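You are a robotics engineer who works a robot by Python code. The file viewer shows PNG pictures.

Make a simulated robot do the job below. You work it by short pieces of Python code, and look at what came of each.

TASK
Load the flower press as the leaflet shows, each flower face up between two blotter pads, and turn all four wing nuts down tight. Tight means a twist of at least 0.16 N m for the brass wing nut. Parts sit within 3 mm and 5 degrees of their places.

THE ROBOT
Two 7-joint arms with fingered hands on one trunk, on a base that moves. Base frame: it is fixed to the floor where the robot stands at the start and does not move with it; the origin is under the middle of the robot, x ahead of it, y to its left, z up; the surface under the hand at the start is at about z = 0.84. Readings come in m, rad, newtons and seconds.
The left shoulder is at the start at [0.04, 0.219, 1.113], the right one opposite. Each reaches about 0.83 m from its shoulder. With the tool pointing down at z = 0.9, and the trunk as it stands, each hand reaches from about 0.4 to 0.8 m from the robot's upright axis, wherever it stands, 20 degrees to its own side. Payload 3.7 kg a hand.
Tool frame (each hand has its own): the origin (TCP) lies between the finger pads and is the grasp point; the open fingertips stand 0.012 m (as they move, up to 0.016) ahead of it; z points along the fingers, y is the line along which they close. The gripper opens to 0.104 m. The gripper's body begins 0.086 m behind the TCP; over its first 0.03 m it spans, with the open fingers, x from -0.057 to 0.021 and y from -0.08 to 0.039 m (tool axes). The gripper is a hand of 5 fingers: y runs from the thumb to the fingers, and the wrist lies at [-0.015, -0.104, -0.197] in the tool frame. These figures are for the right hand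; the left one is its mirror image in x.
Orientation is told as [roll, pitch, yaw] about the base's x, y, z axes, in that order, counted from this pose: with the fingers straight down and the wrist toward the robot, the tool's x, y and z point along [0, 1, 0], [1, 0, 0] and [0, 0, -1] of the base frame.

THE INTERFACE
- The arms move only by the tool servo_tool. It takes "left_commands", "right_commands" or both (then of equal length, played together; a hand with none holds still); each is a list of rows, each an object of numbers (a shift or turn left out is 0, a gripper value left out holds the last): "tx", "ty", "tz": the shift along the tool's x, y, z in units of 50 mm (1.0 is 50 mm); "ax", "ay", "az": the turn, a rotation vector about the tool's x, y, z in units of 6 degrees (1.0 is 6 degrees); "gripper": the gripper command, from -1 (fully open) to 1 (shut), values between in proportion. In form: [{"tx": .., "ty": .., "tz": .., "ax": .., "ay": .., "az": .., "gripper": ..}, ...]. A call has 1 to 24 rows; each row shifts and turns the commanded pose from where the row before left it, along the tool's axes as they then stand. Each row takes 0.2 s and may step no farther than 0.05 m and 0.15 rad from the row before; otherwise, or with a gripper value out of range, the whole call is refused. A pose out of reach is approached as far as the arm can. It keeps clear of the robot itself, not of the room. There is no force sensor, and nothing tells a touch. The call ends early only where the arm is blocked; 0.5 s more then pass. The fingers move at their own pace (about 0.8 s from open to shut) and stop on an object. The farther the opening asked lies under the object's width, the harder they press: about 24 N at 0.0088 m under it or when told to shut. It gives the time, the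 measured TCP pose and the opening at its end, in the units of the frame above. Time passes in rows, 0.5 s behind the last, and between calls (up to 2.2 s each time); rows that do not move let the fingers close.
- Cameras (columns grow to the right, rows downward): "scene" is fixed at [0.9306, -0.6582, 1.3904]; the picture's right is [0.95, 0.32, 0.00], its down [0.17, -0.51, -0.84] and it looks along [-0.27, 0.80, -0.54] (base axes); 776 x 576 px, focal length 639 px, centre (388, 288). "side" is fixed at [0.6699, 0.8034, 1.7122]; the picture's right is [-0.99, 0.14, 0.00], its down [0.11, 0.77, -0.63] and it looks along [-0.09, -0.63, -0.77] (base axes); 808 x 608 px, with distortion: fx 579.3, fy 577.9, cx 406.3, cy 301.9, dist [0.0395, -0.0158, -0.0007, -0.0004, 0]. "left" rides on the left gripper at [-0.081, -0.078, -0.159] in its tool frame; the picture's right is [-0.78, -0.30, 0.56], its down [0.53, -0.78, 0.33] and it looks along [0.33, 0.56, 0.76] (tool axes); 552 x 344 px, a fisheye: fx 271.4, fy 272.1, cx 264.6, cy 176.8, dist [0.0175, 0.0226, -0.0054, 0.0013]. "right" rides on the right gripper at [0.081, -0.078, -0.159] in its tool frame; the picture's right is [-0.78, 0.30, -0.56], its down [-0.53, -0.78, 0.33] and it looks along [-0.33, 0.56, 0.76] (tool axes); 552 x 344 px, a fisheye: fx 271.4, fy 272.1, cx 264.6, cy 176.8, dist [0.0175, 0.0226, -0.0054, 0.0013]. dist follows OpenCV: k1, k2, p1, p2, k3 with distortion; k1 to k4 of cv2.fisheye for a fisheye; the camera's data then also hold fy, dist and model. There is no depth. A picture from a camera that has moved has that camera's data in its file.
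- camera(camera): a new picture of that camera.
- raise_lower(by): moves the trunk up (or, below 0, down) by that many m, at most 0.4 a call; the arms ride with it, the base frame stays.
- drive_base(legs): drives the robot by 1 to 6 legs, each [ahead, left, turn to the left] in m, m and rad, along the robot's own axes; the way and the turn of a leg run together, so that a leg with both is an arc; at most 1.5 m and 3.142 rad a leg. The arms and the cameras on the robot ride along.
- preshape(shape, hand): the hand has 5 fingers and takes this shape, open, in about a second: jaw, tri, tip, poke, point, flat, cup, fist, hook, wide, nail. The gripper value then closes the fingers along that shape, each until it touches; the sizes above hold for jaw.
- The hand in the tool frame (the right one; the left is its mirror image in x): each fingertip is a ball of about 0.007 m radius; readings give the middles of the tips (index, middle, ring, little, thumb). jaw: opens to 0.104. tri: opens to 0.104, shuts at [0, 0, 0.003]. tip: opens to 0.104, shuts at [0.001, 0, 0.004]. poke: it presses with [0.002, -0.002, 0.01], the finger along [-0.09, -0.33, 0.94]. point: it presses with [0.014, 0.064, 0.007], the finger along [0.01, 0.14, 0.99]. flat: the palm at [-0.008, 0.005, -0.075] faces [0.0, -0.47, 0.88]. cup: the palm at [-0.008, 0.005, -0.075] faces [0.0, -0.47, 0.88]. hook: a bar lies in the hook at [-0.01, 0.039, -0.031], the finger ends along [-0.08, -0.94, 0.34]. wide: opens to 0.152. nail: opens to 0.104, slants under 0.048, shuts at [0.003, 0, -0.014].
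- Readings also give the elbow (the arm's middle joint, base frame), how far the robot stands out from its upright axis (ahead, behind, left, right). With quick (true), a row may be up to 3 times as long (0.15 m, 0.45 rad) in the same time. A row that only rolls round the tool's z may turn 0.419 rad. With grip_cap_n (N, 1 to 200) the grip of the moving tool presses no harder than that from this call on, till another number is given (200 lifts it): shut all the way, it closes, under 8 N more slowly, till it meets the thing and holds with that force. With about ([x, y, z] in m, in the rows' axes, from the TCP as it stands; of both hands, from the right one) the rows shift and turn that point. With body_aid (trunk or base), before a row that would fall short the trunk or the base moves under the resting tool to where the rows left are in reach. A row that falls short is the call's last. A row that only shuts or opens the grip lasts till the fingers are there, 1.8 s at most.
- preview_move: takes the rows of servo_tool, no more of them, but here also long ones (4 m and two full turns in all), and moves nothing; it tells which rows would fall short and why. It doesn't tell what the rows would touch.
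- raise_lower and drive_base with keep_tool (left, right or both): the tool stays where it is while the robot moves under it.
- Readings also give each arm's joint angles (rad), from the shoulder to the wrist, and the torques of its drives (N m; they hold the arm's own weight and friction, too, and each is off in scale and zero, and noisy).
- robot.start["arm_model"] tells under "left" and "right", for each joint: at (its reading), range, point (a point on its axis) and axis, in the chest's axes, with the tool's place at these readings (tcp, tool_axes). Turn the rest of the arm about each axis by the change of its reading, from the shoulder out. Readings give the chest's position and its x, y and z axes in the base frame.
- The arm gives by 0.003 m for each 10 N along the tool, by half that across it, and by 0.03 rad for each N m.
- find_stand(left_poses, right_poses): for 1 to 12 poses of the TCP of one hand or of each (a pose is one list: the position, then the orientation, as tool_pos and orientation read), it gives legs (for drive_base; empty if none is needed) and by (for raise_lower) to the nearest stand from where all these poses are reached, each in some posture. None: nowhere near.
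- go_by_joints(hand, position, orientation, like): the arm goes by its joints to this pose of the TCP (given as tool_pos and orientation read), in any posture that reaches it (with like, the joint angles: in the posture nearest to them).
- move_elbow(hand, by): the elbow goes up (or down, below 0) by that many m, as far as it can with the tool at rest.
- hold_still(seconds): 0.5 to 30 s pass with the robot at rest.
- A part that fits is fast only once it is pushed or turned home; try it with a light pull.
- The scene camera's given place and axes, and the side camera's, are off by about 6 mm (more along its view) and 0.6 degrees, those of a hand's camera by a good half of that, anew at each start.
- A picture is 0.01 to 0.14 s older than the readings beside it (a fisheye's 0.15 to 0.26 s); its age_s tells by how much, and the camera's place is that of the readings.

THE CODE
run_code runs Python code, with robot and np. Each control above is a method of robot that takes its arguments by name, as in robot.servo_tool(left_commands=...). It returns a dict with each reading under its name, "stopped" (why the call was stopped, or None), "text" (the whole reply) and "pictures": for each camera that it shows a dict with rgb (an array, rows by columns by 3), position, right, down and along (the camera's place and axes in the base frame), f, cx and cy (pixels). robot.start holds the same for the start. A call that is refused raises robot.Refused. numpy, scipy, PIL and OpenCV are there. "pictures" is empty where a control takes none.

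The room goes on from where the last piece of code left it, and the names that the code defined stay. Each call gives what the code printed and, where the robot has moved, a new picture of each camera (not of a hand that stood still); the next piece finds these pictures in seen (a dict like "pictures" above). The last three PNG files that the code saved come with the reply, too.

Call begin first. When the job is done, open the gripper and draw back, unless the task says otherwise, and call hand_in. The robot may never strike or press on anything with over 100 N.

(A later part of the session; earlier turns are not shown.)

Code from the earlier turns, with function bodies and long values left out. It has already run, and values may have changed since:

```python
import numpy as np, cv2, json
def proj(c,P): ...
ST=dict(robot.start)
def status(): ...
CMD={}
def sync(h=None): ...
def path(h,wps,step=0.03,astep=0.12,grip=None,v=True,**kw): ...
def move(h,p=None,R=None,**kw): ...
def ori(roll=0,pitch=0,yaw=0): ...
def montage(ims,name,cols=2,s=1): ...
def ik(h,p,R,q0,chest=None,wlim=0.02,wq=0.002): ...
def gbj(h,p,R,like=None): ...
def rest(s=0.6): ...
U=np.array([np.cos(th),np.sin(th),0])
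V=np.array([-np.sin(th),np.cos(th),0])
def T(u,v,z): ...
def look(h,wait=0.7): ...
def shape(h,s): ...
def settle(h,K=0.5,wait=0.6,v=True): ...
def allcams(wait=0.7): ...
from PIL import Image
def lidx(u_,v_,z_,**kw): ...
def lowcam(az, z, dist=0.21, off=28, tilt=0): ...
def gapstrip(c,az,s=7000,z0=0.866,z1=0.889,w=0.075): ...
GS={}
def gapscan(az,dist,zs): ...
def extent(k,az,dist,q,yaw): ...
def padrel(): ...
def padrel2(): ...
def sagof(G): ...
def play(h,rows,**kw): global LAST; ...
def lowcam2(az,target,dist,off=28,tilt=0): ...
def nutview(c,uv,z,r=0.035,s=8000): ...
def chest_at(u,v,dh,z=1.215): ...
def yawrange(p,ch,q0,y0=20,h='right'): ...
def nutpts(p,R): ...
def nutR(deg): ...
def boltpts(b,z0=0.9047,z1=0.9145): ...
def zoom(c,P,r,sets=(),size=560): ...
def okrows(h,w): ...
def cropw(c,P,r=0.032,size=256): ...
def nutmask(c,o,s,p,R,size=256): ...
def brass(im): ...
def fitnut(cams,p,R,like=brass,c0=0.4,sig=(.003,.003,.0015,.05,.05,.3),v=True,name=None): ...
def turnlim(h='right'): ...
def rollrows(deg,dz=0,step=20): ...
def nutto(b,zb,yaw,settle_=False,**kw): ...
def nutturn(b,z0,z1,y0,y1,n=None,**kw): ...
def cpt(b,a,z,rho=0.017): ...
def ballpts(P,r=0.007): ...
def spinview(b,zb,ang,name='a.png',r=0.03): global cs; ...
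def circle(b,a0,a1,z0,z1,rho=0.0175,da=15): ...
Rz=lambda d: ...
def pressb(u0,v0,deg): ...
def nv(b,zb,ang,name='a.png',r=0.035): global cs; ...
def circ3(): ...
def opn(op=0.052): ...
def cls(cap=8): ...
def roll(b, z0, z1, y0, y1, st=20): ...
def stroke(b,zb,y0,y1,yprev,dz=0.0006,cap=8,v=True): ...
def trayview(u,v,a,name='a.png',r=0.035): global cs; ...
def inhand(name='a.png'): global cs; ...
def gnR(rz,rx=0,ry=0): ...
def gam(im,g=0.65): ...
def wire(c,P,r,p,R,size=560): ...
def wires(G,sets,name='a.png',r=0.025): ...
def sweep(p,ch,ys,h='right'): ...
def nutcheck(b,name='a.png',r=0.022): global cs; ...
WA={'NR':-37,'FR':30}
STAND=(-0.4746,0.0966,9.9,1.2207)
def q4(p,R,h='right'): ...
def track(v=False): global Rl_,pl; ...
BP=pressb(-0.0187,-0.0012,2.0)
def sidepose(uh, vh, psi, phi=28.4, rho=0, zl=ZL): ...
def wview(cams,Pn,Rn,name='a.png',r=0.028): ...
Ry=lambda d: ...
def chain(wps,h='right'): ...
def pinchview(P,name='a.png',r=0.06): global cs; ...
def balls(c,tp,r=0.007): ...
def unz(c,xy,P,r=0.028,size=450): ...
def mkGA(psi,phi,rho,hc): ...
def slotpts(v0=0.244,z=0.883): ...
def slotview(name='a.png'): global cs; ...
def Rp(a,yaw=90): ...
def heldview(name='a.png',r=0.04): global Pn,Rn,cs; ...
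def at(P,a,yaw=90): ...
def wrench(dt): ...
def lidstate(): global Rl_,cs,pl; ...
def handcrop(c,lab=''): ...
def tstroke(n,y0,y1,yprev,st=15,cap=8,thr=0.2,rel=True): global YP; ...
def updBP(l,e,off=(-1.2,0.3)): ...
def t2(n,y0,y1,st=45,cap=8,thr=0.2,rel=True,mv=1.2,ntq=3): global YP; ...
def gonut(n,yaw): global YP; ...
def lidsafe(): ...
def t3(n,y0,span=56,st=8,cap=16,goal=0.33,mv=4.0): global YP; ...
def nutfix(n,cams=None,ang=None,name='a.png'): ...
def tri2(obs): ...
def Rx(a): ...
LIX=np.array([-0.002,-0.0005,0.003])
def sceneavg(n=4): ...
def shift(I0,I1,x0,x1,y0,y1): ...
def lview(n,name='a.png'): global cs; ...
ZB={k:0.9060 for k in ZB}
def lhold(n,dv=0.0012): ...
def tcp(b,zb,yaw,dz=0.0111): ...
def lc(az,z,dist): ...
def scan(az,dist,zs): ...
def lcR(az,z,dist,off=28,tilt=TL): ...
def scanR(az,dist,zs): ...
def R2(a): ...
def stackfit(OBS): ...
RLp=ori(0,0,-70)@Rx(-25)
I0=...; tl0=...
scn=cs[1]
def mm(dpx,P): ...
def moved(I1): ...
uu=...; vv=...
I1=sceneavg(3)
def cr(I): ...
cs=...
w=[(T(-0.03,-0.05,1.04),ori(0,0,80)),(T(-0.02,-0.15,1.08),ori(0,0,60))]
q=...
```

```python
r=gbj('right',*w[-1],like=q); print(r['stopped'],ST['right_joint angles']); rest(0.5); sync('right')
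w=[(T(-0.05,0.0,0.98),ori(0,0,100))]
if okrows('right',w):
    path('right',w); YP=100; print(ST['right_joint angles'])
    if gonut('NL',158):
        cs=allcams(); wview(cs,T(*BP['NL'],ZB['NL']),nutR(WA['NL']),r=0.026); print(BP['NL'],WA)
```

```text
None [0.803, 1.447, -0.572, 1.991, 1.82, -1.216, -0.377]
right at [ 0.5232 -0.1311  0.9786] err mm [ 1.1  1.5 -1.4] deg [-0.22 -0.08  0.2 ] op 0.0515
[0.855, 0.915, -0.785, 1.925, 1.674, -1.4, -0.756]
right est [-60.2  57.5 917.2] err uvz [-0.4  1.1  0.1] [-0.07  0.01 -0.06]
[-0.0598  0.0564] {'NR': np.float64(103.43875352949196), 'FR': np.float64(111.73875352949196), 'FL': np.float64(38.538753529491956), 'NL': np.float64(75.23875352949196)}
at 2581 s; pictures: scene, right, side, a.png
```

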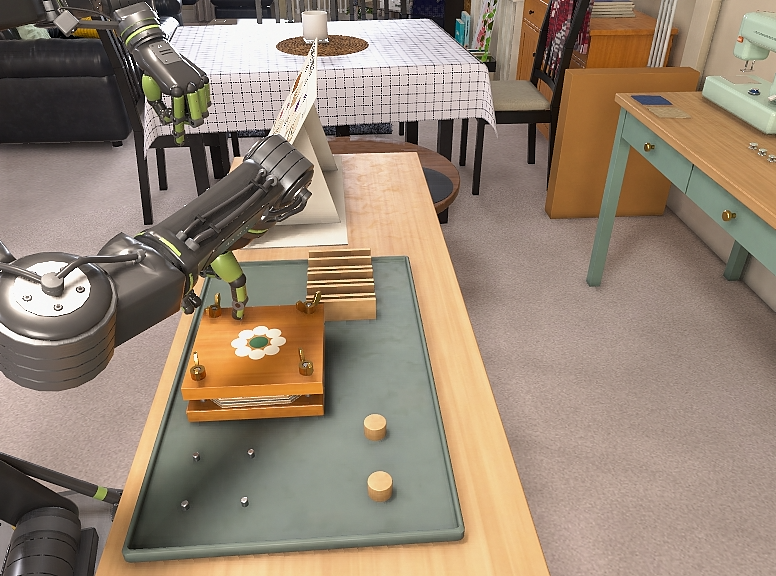

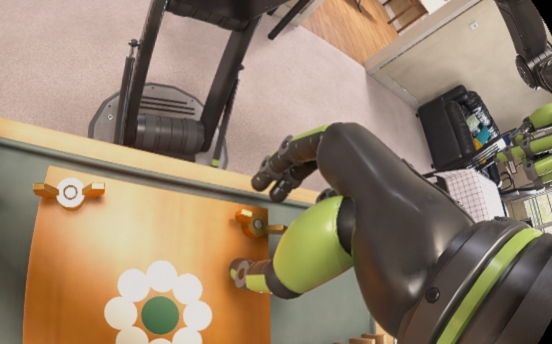

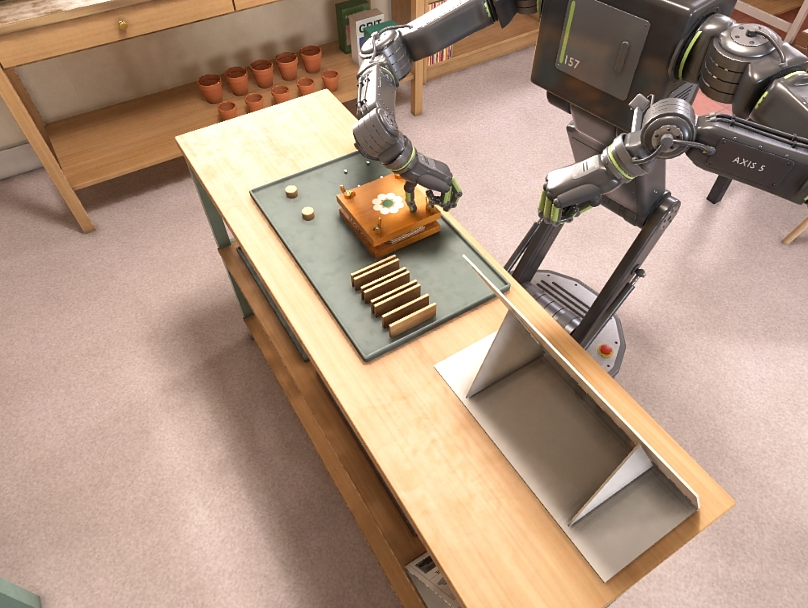

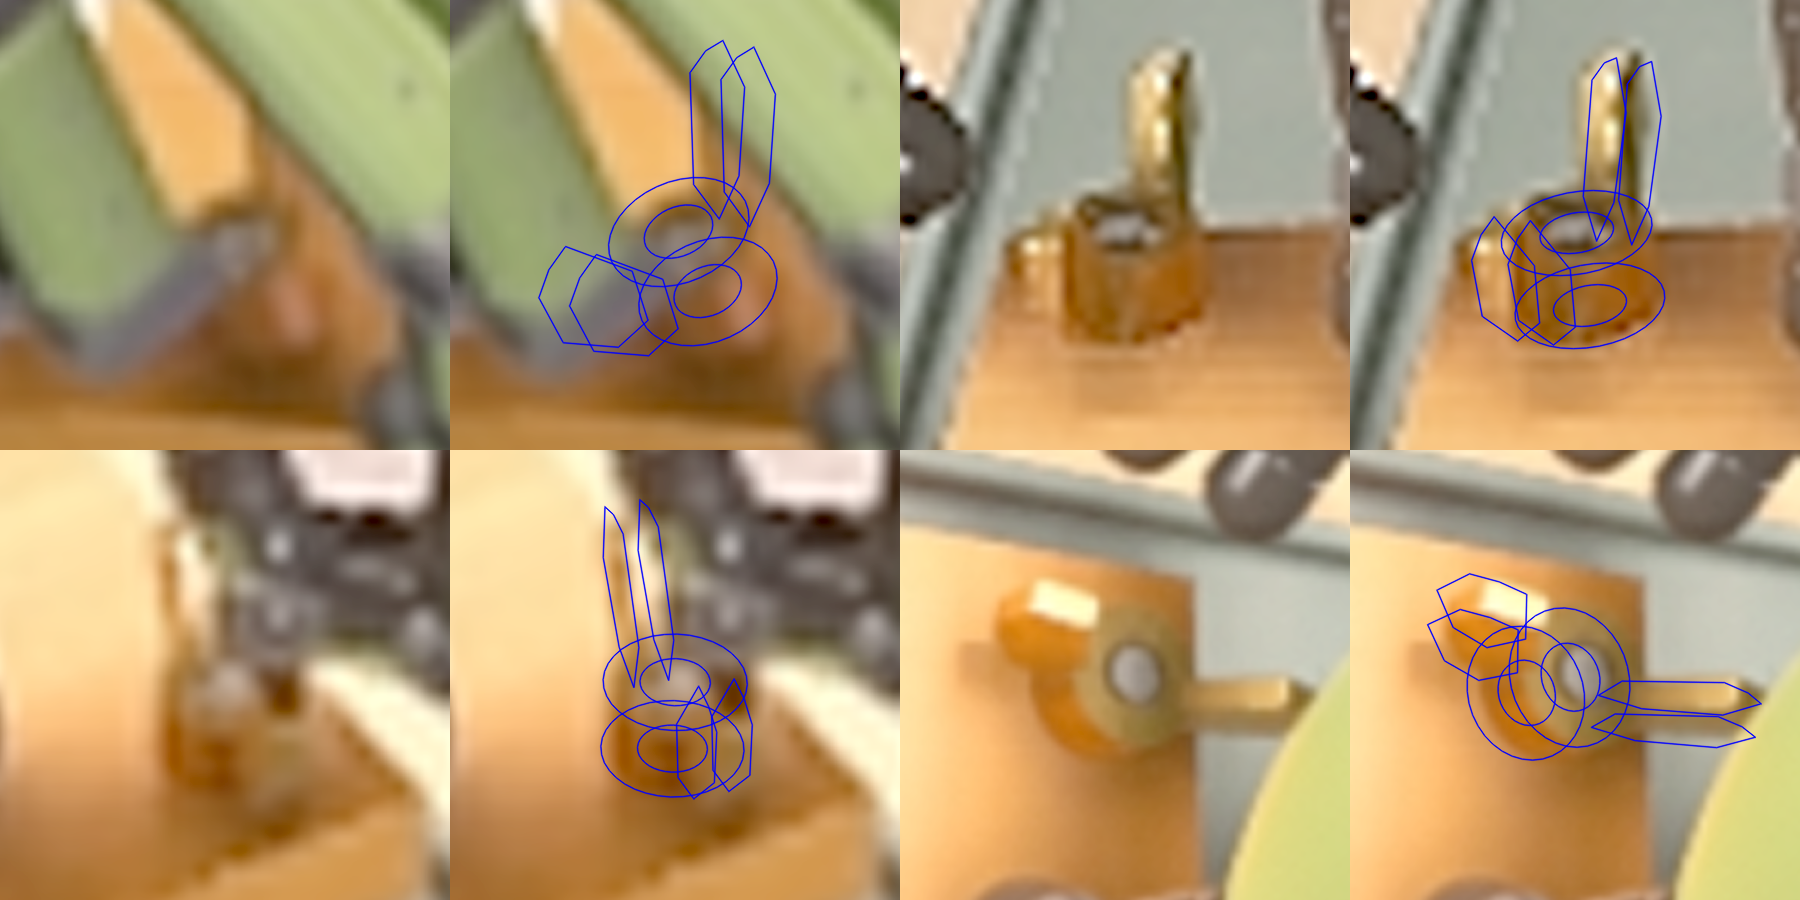

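```python
BP['NL']=np.array([-0.0602,0.0576]); R=ori(0,0,158); z=0.9180
move('right',T(*BP['NL'],z),R,v=False); settle('right',0.5); move('right',T(*BP['NL'],z),R,v=False)
cls(7); l,e=lidstate(); print(l.round(1),e.round(1)); pt=BP['NL'].copy()
for k in range(5):
    d=(np.array([0.3,-1.3])-l[:2])/1e3
    if np.linalg.norm(d)<0.0012: break
    pt=pt+d*min(1,0.003/np.linalg.norm(d)); move('right',T(*pt,z),R,step=0.001,v=False); rest(0.5); l,e=lidstate(); print(l.round(1),e.round(1))
    if abs(e[2])>2.0: break
opn(); p,R=CMD['right']; path('right',[(p+[0,0,0.05],R)],step=0.012)
l,e=lidstate(); print(l.round(1),e.round(1))
```

```text
right est [-59.4  57.7 917.9] err uvz [ 0.8  0.1 -0.1] [-0.13 -0.07 -0.09]
[  2.1  -5.9 895.8] [-0.3  0.1 -0.4]
[  2.3  -6.  895.8] [-0.3  0.  -0.4]
[  1.9  -5.3 895.9] [-0.2  0.1 -0.9]
[  1.   -4.4 895.6] [-0.4 -0.2 -1.7]
[ -0.9  -2.7 895.8] [-0.3  0.3 -2.2]
right at [ 0.4807 -0.0764  0.9673] err mm [-0.9 -1.4 -0.7] deg [-0.17 -0.18 -0.04] op 0.0521
[ -1.   -2.4 895.7] [-0.5  0.1 -2.2]
at 2593 s; pictures: scene, right, side
```

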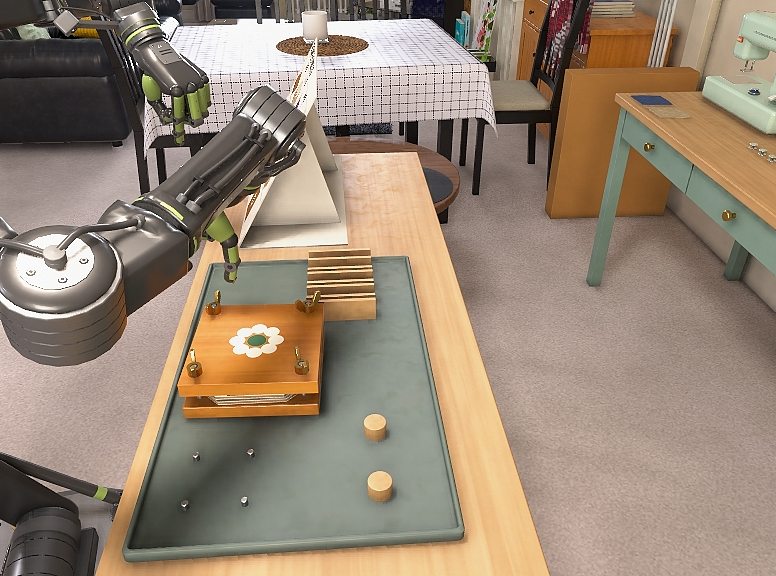

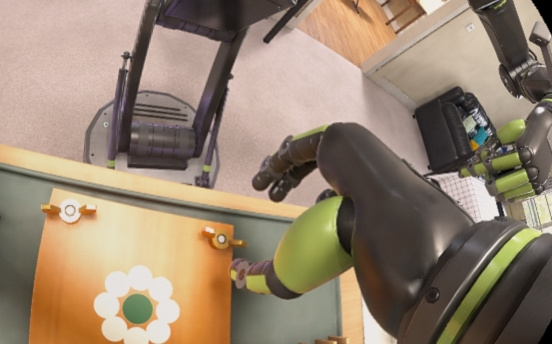

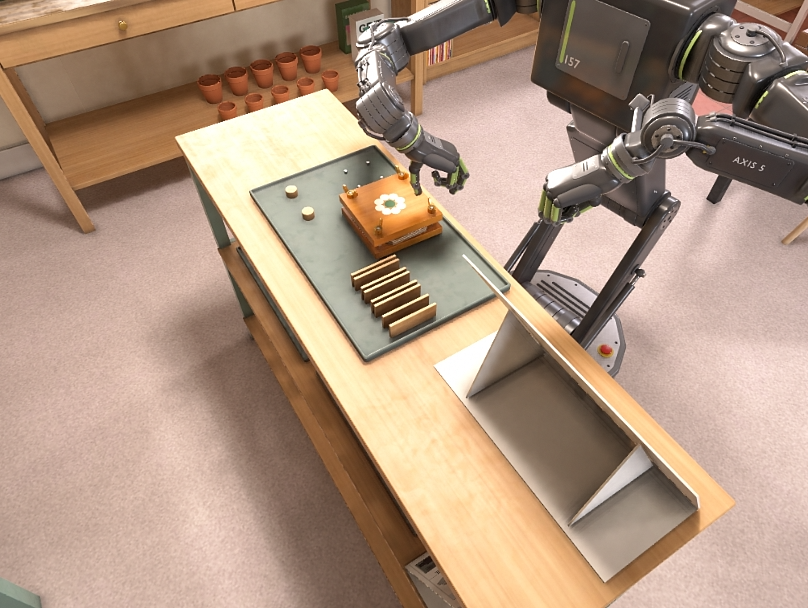

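```python
updBP(l,e,off=(-0.3,1.1)); WA.update(FR=112+e[2],NR=103.7+e[2],NL=77+e[2],FL=38.8+e[2]); YP=158
if gonut('FR',12):
    l,e=lidstate(); print(l,e,BP['FR']); nutfix('FR')
```

```text
right est [ 56.9 -65.6 917.1] err uvz [-1.4 -0.   0. ] [ 0.16 -0.07 -0.13]
[ -0.8293  -2.0023 895.3213] [-0.5208  0.302  -2.0451] [ 0.0583 -0.0656]
at 2602 s; pictures: scene, right, side, a.png
```

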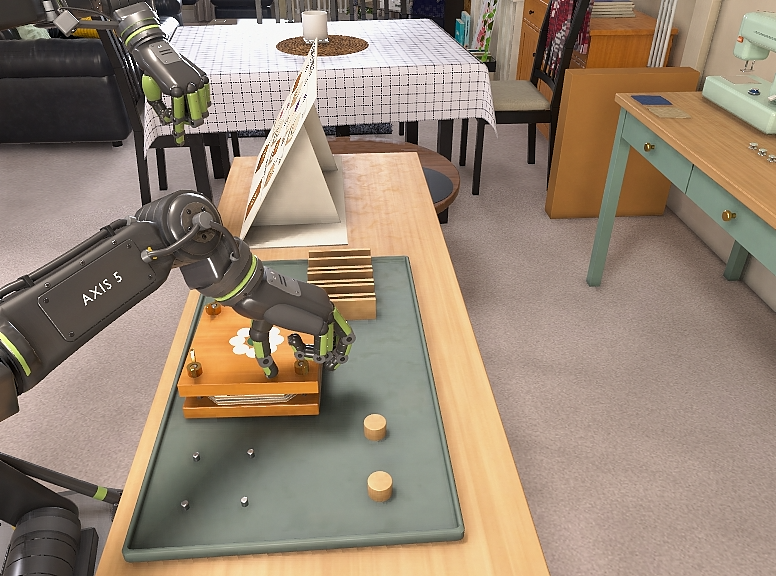

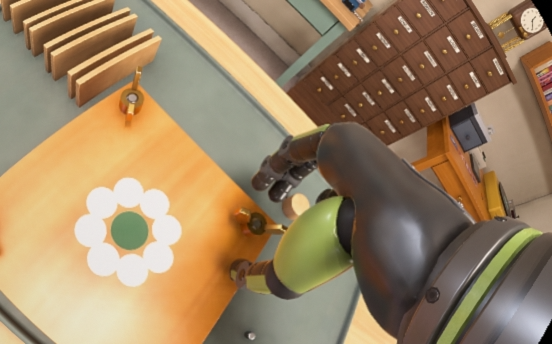

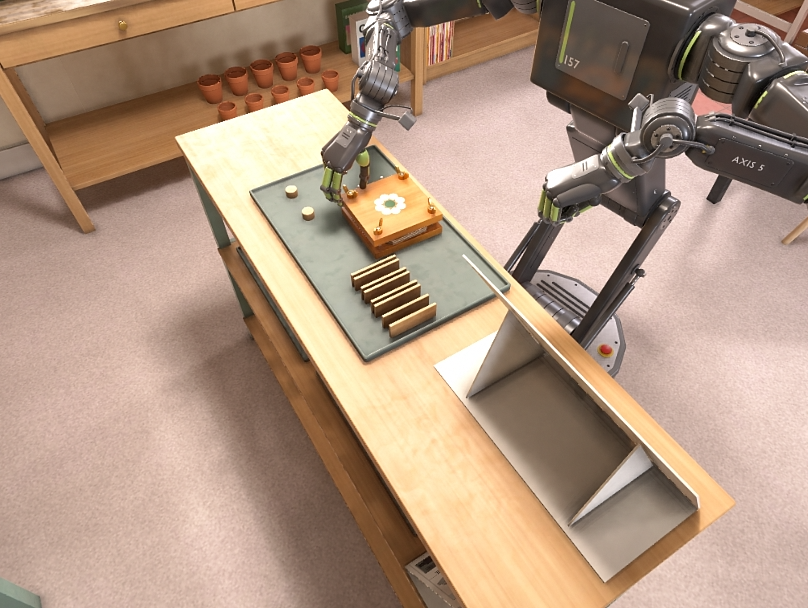

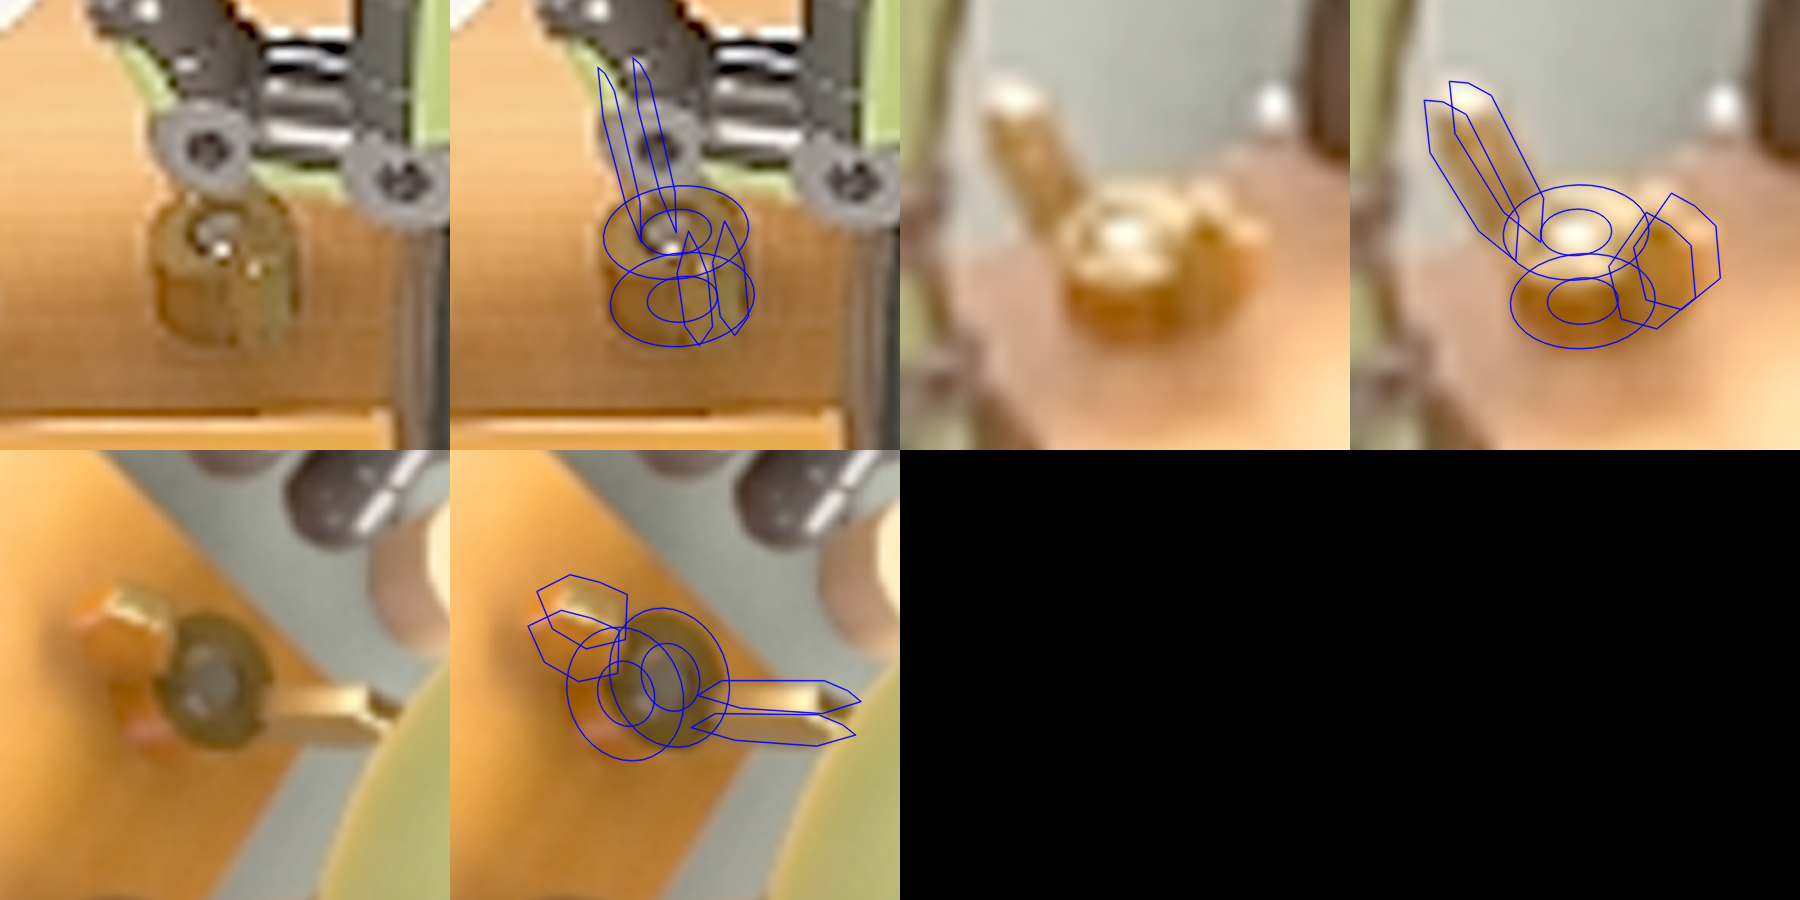

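```python
BP['FR']=np.array([0.0579,-0.0652]); R=ori(0,0,12); z=0.9180
move('right',T(*BP['FR'],z),R,v=False); settle('right',0.5); move('right',T(*BP['FR'],z),R,v=False)
cls(7); l,e=lidstate(); print(l.round(1),e.round(1)); pt=BP['FR'].copy()
for k in range(4):
    if e[2]>-0.6: break
    pt=pt+np.array([0.0016,0.0016]); move('right',T(*pt,z),R,step=0.001,v=False); rest(0.5); l,e=lidstate(); print(l.round(1),e.round(1))
opn(); p,R=CMD['right']; path('right',[(p+[0,0,0.05],R)],step=0.012)
l,e=lidstate(); print(l.round(1),e.round(1))
w=[(T(0.03,-0.12,1.02),ori(0,0,20)),(T(-0.06,-0.27,1.04),ori(0,0,30))]
if okrows('right',w): path('right',w)
```

```text
right est [ 57.7 -67.2 918.4] err uvz [-0.2 -2.   0.4] [-0.36  0.02 -0.15]
[ -0.9  -2.4 895.4] [-0.7  0.2 -2.3]
[ -0.6  -2.3 895.5] [-0.6  0.4 -2.1]
[ -0.9  -2.5 895.3] [-0.9  0.4 -1.9]
[  0.4  -2.2 895.4] [-0.8  0.5 -1.2]
[  1.1  -2.  895.5] [-0.6  0.4 -0.8]
right at [ 0.6491 -0.1411  0.9683] err mm [-1.2 -0.2  0.3] deg [-0.11  0.06  0.25] op 0.052
[  0.7  -2.4 895.9] [-0.5 -0.  -0.9]
right at [ 0.6201 -0.3827  1.0383] err mm [-0.5  1.5 -1.7] deg [ 0.01 -0.08  0.18] op 0.052
at 2618 s; pictures: scene, right, side
```

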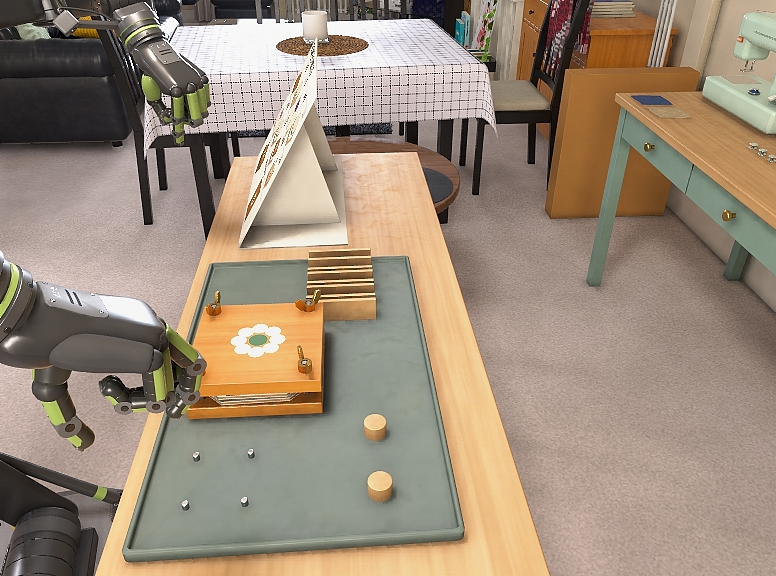

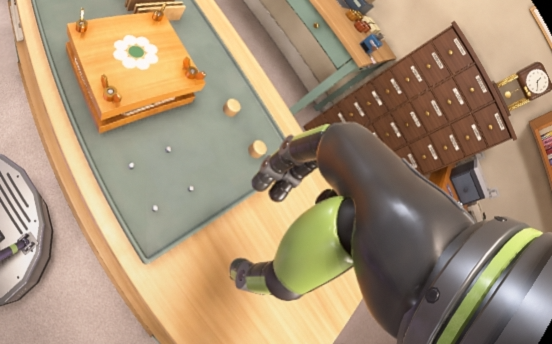

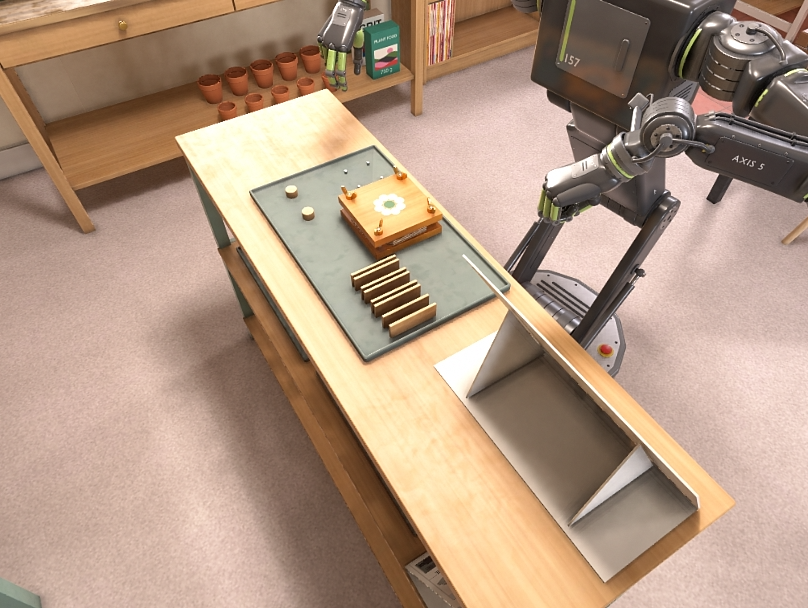

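```python
GS1=dict(GS); GS.clear(); sync('left')
w=[(T(-0.11,0.22,1.10),ori(0,0,-40)),lc(-45,0.99,0.225),lc(-45,0.895,0.22)]
if okrows('left',w+[lc(-45,0.873,0.22)]):
    path('left',w,v=False); settle('left',0.7); scan(-45,0.22,[0.8815,0.880,0.875,0.8735])
for az,d in((-22,0.195),(0,0.19),(20,0.2)):
    p,R=CMD['left']; w=[(p+[0,0,0.035],R),lc(az,0.91,d),lc(az,0.893,d)]
    if okrows('left',w+[lc(az,0.873,d)]):
        if not path('left',w,v=False): break
        settle('left',0.7); scan(az,d,[0.8815,0.880,0.875,0.8735])
        if az==0: move('left',*lc(0,0.9057,d),step=0.01,v=False); cseat=look('left'); move('left',*lc(0,0.88,d),step=0.01,v=False)
p,R=CMD['left']; move('left',p+[0,0,0.04],R)
def best(az,z): return min(GS[az],key=lambda c:abs(c['position'][2]-z))
montage([gapstrip(best(az,z),az,z0=0.864,z1=0.891,w=0.115,s=7000) for az in GS for z in(0.8811,0.8742)],'a.png',cols=1)
Image.fromarray(gapstrip(cseat,0,z0=0.87,z1=0.95,w=0.14,s=6000)).save('b.png'); print(list(GS))
```

```text
left est [ -43.9   36.  1011.7] err uvz [-0.4 -2.   4.1] [-0.52  0.18 -0.06]
left est [ -33.2   10.2 1004.9] err uvz [-1.5  1.7 -0.6] [0.39 0.12 0.04]
left est [ -26.2   -4.3 1005.7] err uvz [ 1.4 -0.3  0.1] [ 0.11 -0.14 -0.27]
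left hand would fall short: row 3, 4, 5 (row 3: the arm would meet the robot's body; short by 0.008 m and 0.175 rad; no clear posture reaches the last pose from here; it does with the base -0.071 m ahead and -0.071 to the left; it does with the tool turned by [0.384, -0.052, -0.367] rad about the ba
left at [ 0.5453 -0.1272  1.032 ] err mm [ 1.2  0.1 -0.5] deg [-0.01  0.01  0.11] op 0.0
[-45, -22, 0]
at 2649 s; pictures: scene, left, side, a.png, b.png
```

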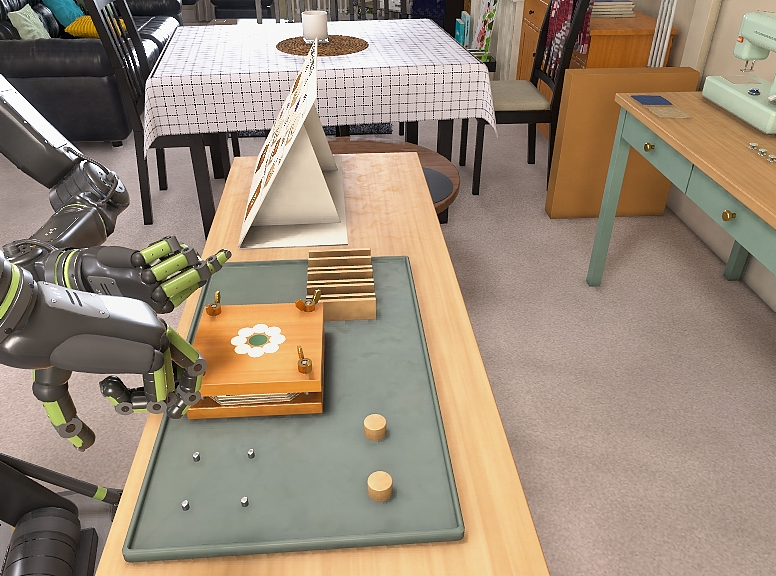

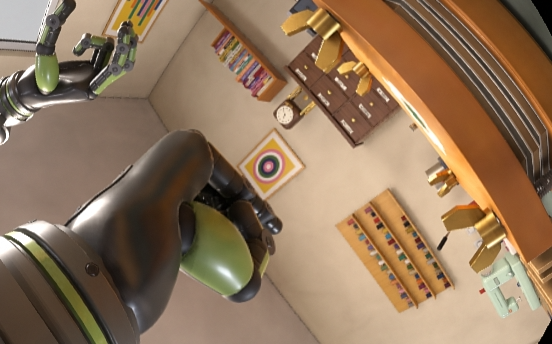

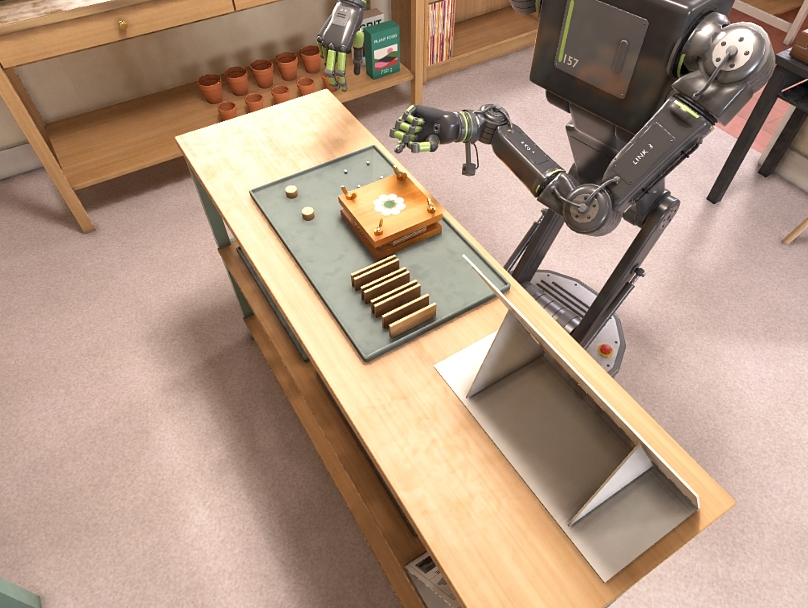

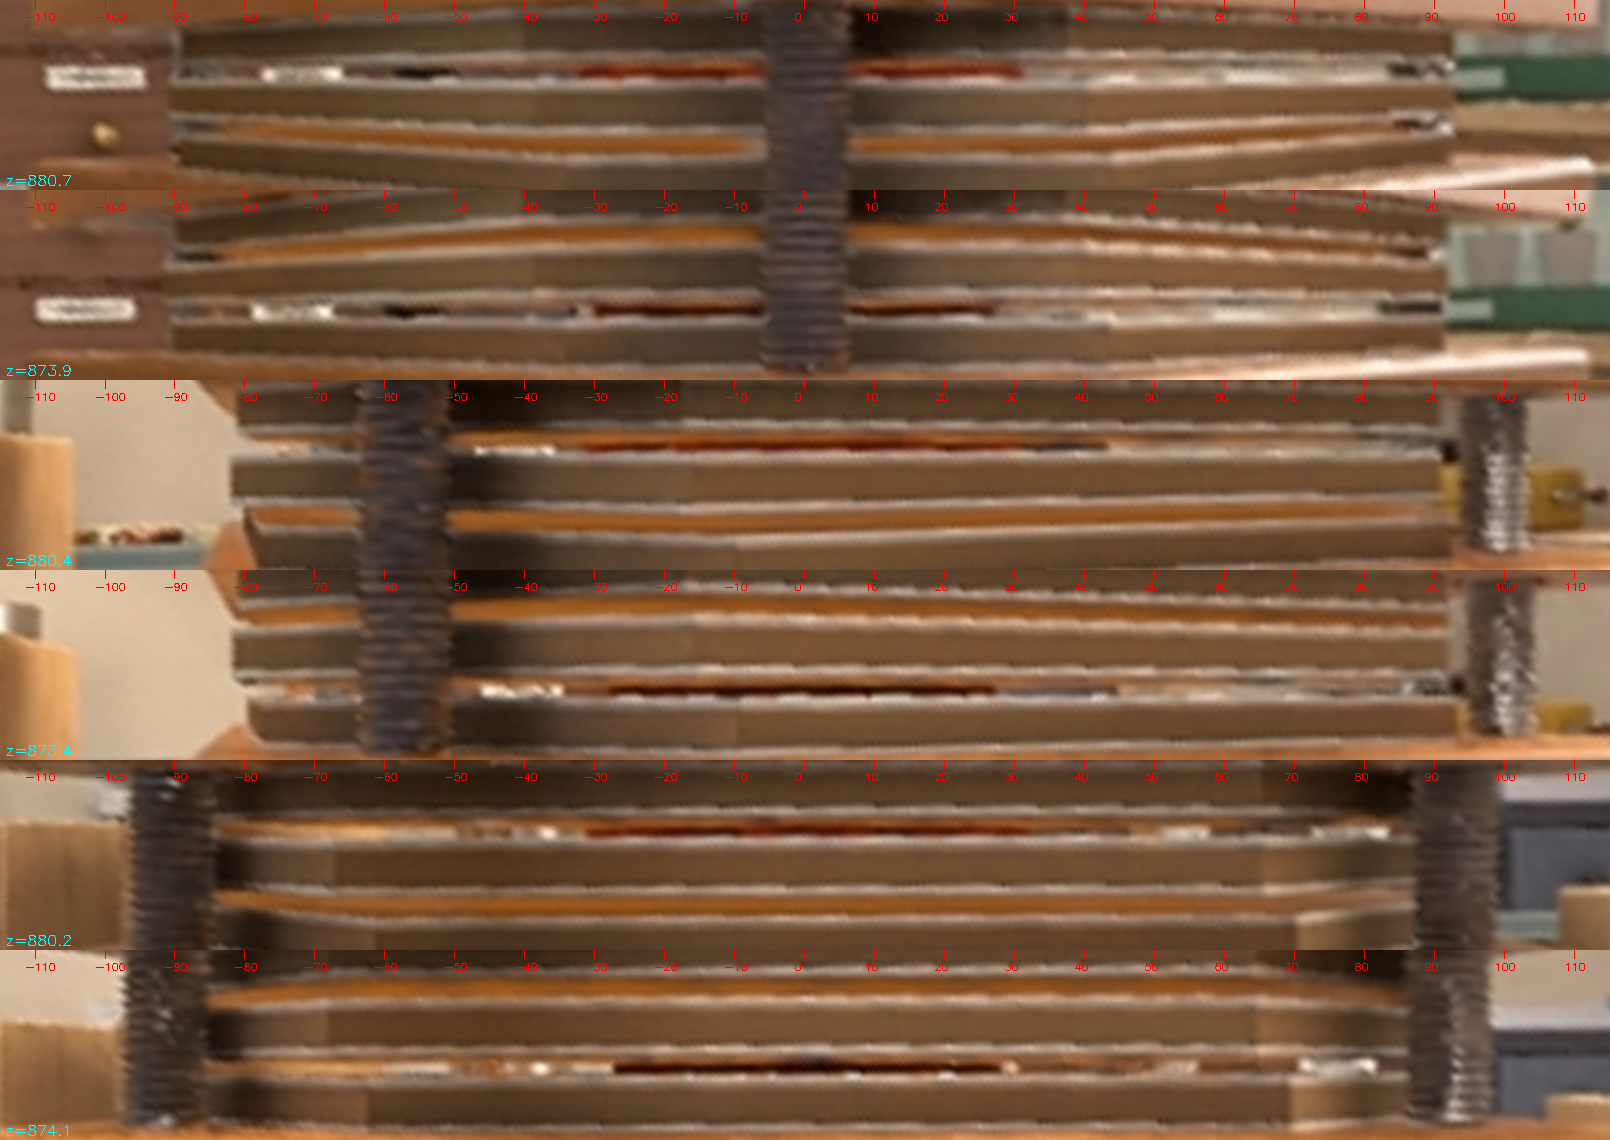

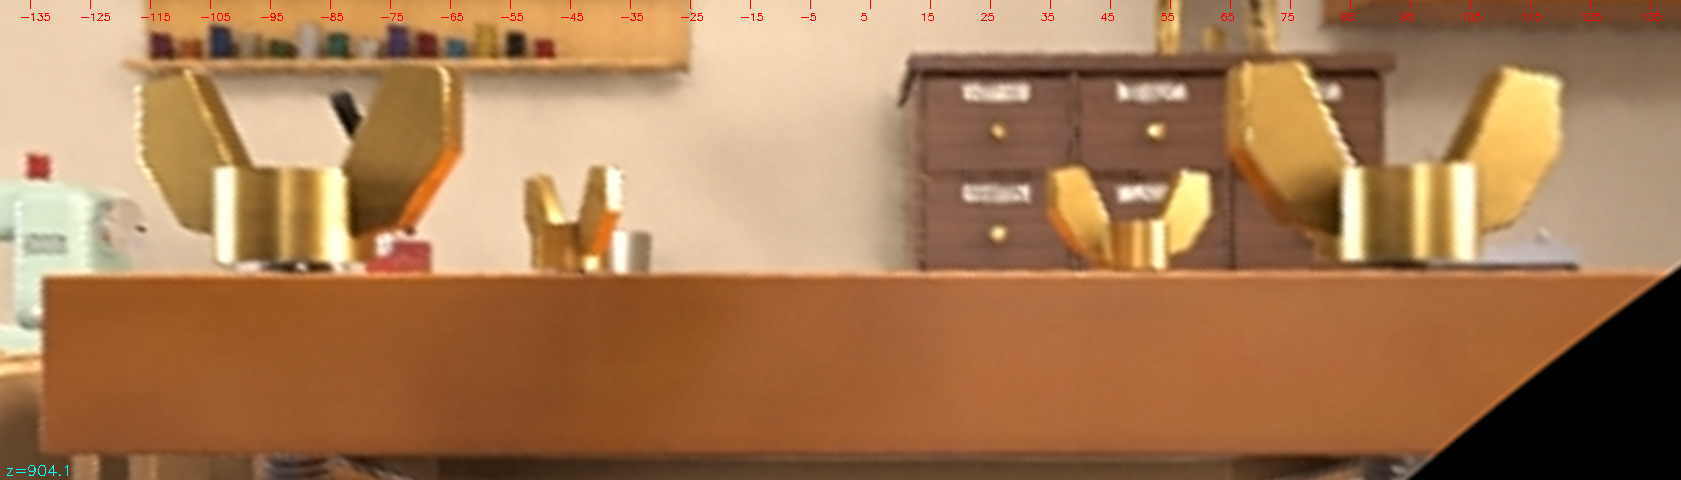

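```python
OBS2=[
 (best(-45,0.8811),-45,[-87,0.3,88.0],(-32.3,31.3),None,[[-89.5,-40.3,37.3,92.7],[-90.8,-38.3,40.3,92.7],[-90,-34,43.8,92]]),
 (best(-45,0.8742),-45,[-87.5,0.2,86.8],None,(-30,27.3),None),
 (best(-22,0.8811),-22,[-57.3,98.6],(-31.5,31),None,[[-81.3,-17.5,91],[-82,-16,90.7],[-79,-10,92.7]]),
 (best(-22,0.8742),-22,[-57,99.3],None,(-28,27.3),None),
 (best(0,0.8811),0,[-90.5,93],(-31.3,32.3),None,[[65],[-67.3,65.5],[-61.3,70.3]]),
 (best(0,0.8742),0,[-91.2,92.2],None,(-27.3,28.3),None)]
stackfit(OBS2)
w=[lc(-22,0.93,0.21),lc(-45,0.99,0.225),(T(-0.11,0.22,1.10),ori(0,0,-40)),(T(-0.15,0.30,1.08),ori(0,0,-35))]
if okrows('left',w): path('left',w)
```

```text
pad3 [-0.4 -0.5 -1.5] |0.7| +- [0.62 0.41 0.29]
pad2 [-1.3  1.1 -0.1] |1.7| +- [0.57 0.39 0.29]
pad1 [-0.6 -0.2  1.6] |0.6| +- [0.56 0.4  0.28]
purple [0.5 0.6 1.9] |0.8| +- [0.8  0.51 2.43]
pink [0.6 0.6 0.9] |0.8| +- [0.8  0.5  2.36]
bias [ 0.43  0.3  -0.57 -0.21 -0.  ] rms 0.32 max 1.5
left at [0.3105 0.1018 1.0769] err mm [-0.2 -0.9 -3.1] deg [-0.02 -0.11 -0.08] op 0.0
at 2656 s; pictures: scene, left, side
```

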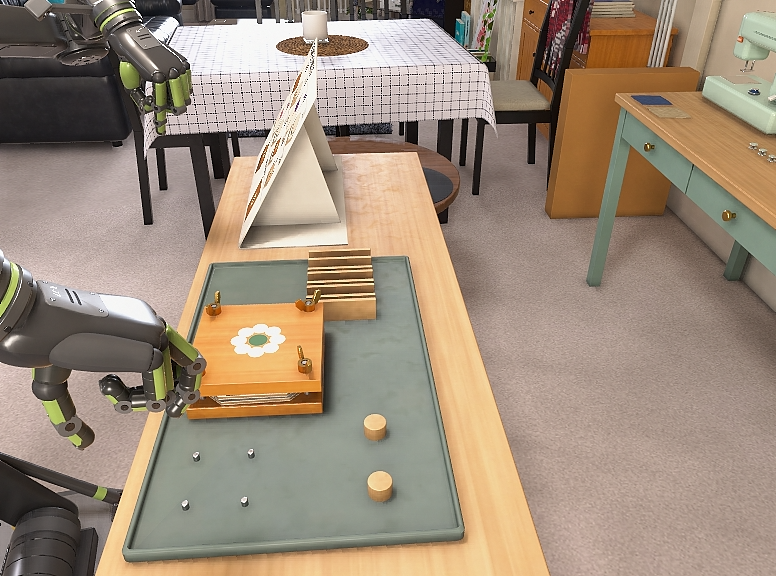

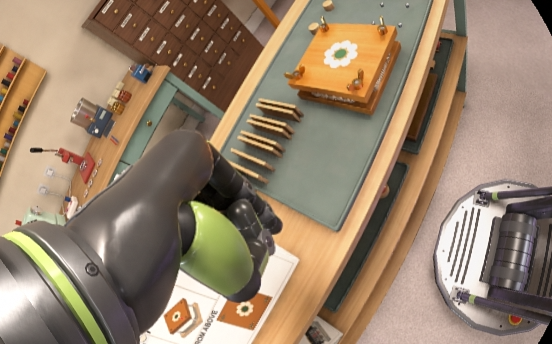

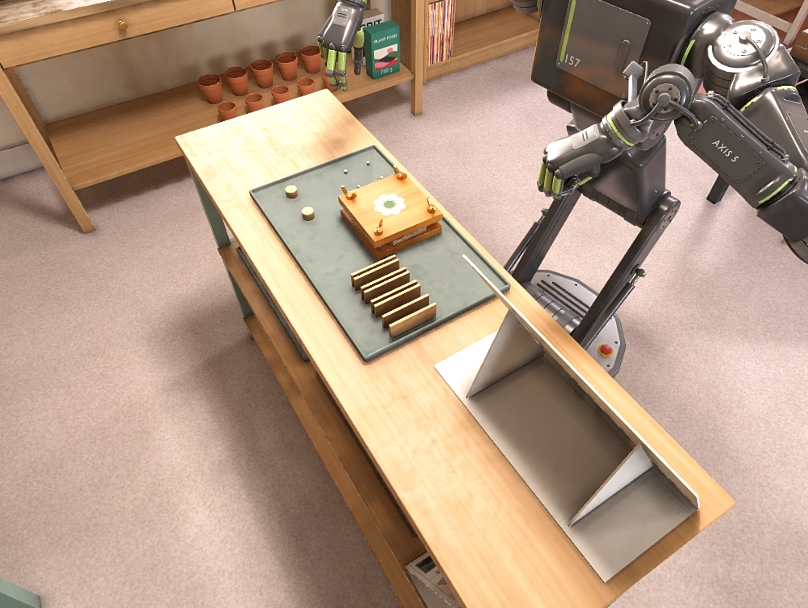

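```python
sync('right')
w=[(T(-0.02,-0.12,1.02),ori(0,0,60)),(T(0.055,0.03,0.975),ori(0,0,90))]
if okrows('right',w):
    path('right',w); l,e=lidstate(); cs=allcams(); print(l,e); updBP(l,e,off=(-0.3,1.2))
    REL=dict(FR=112,NR=103.7,NL=77,FL=38.8); ims=[]
    for n in('FL','FR','NL','NR'):
        P=T(*BP[n],0.906); Rn_=nutR(REL[n]+e[2])
        ims+=[wire(cs[3],P+[0,0,0.011],0.027,P,Rn_,420),wire(cs[1],P+[0,0,0.011],0.027,P,Rn_,420),wire(cs[2],P+[0,0,0.011],0.027,P,Rn_,420)]
    montage(ims,'a.png',cols=3)
```

```text
right at [ 0.6085 -0.0626  0.9759] err mm [2.1 0.6 0.9] deg [ 0.11  0.05 -0.06] op 0.052
[  1.3768  -2.5576 896.2628] [-0.6     0.0216 -0.9176]
at 2661 s; pictures: scene, right, side, a.png
```

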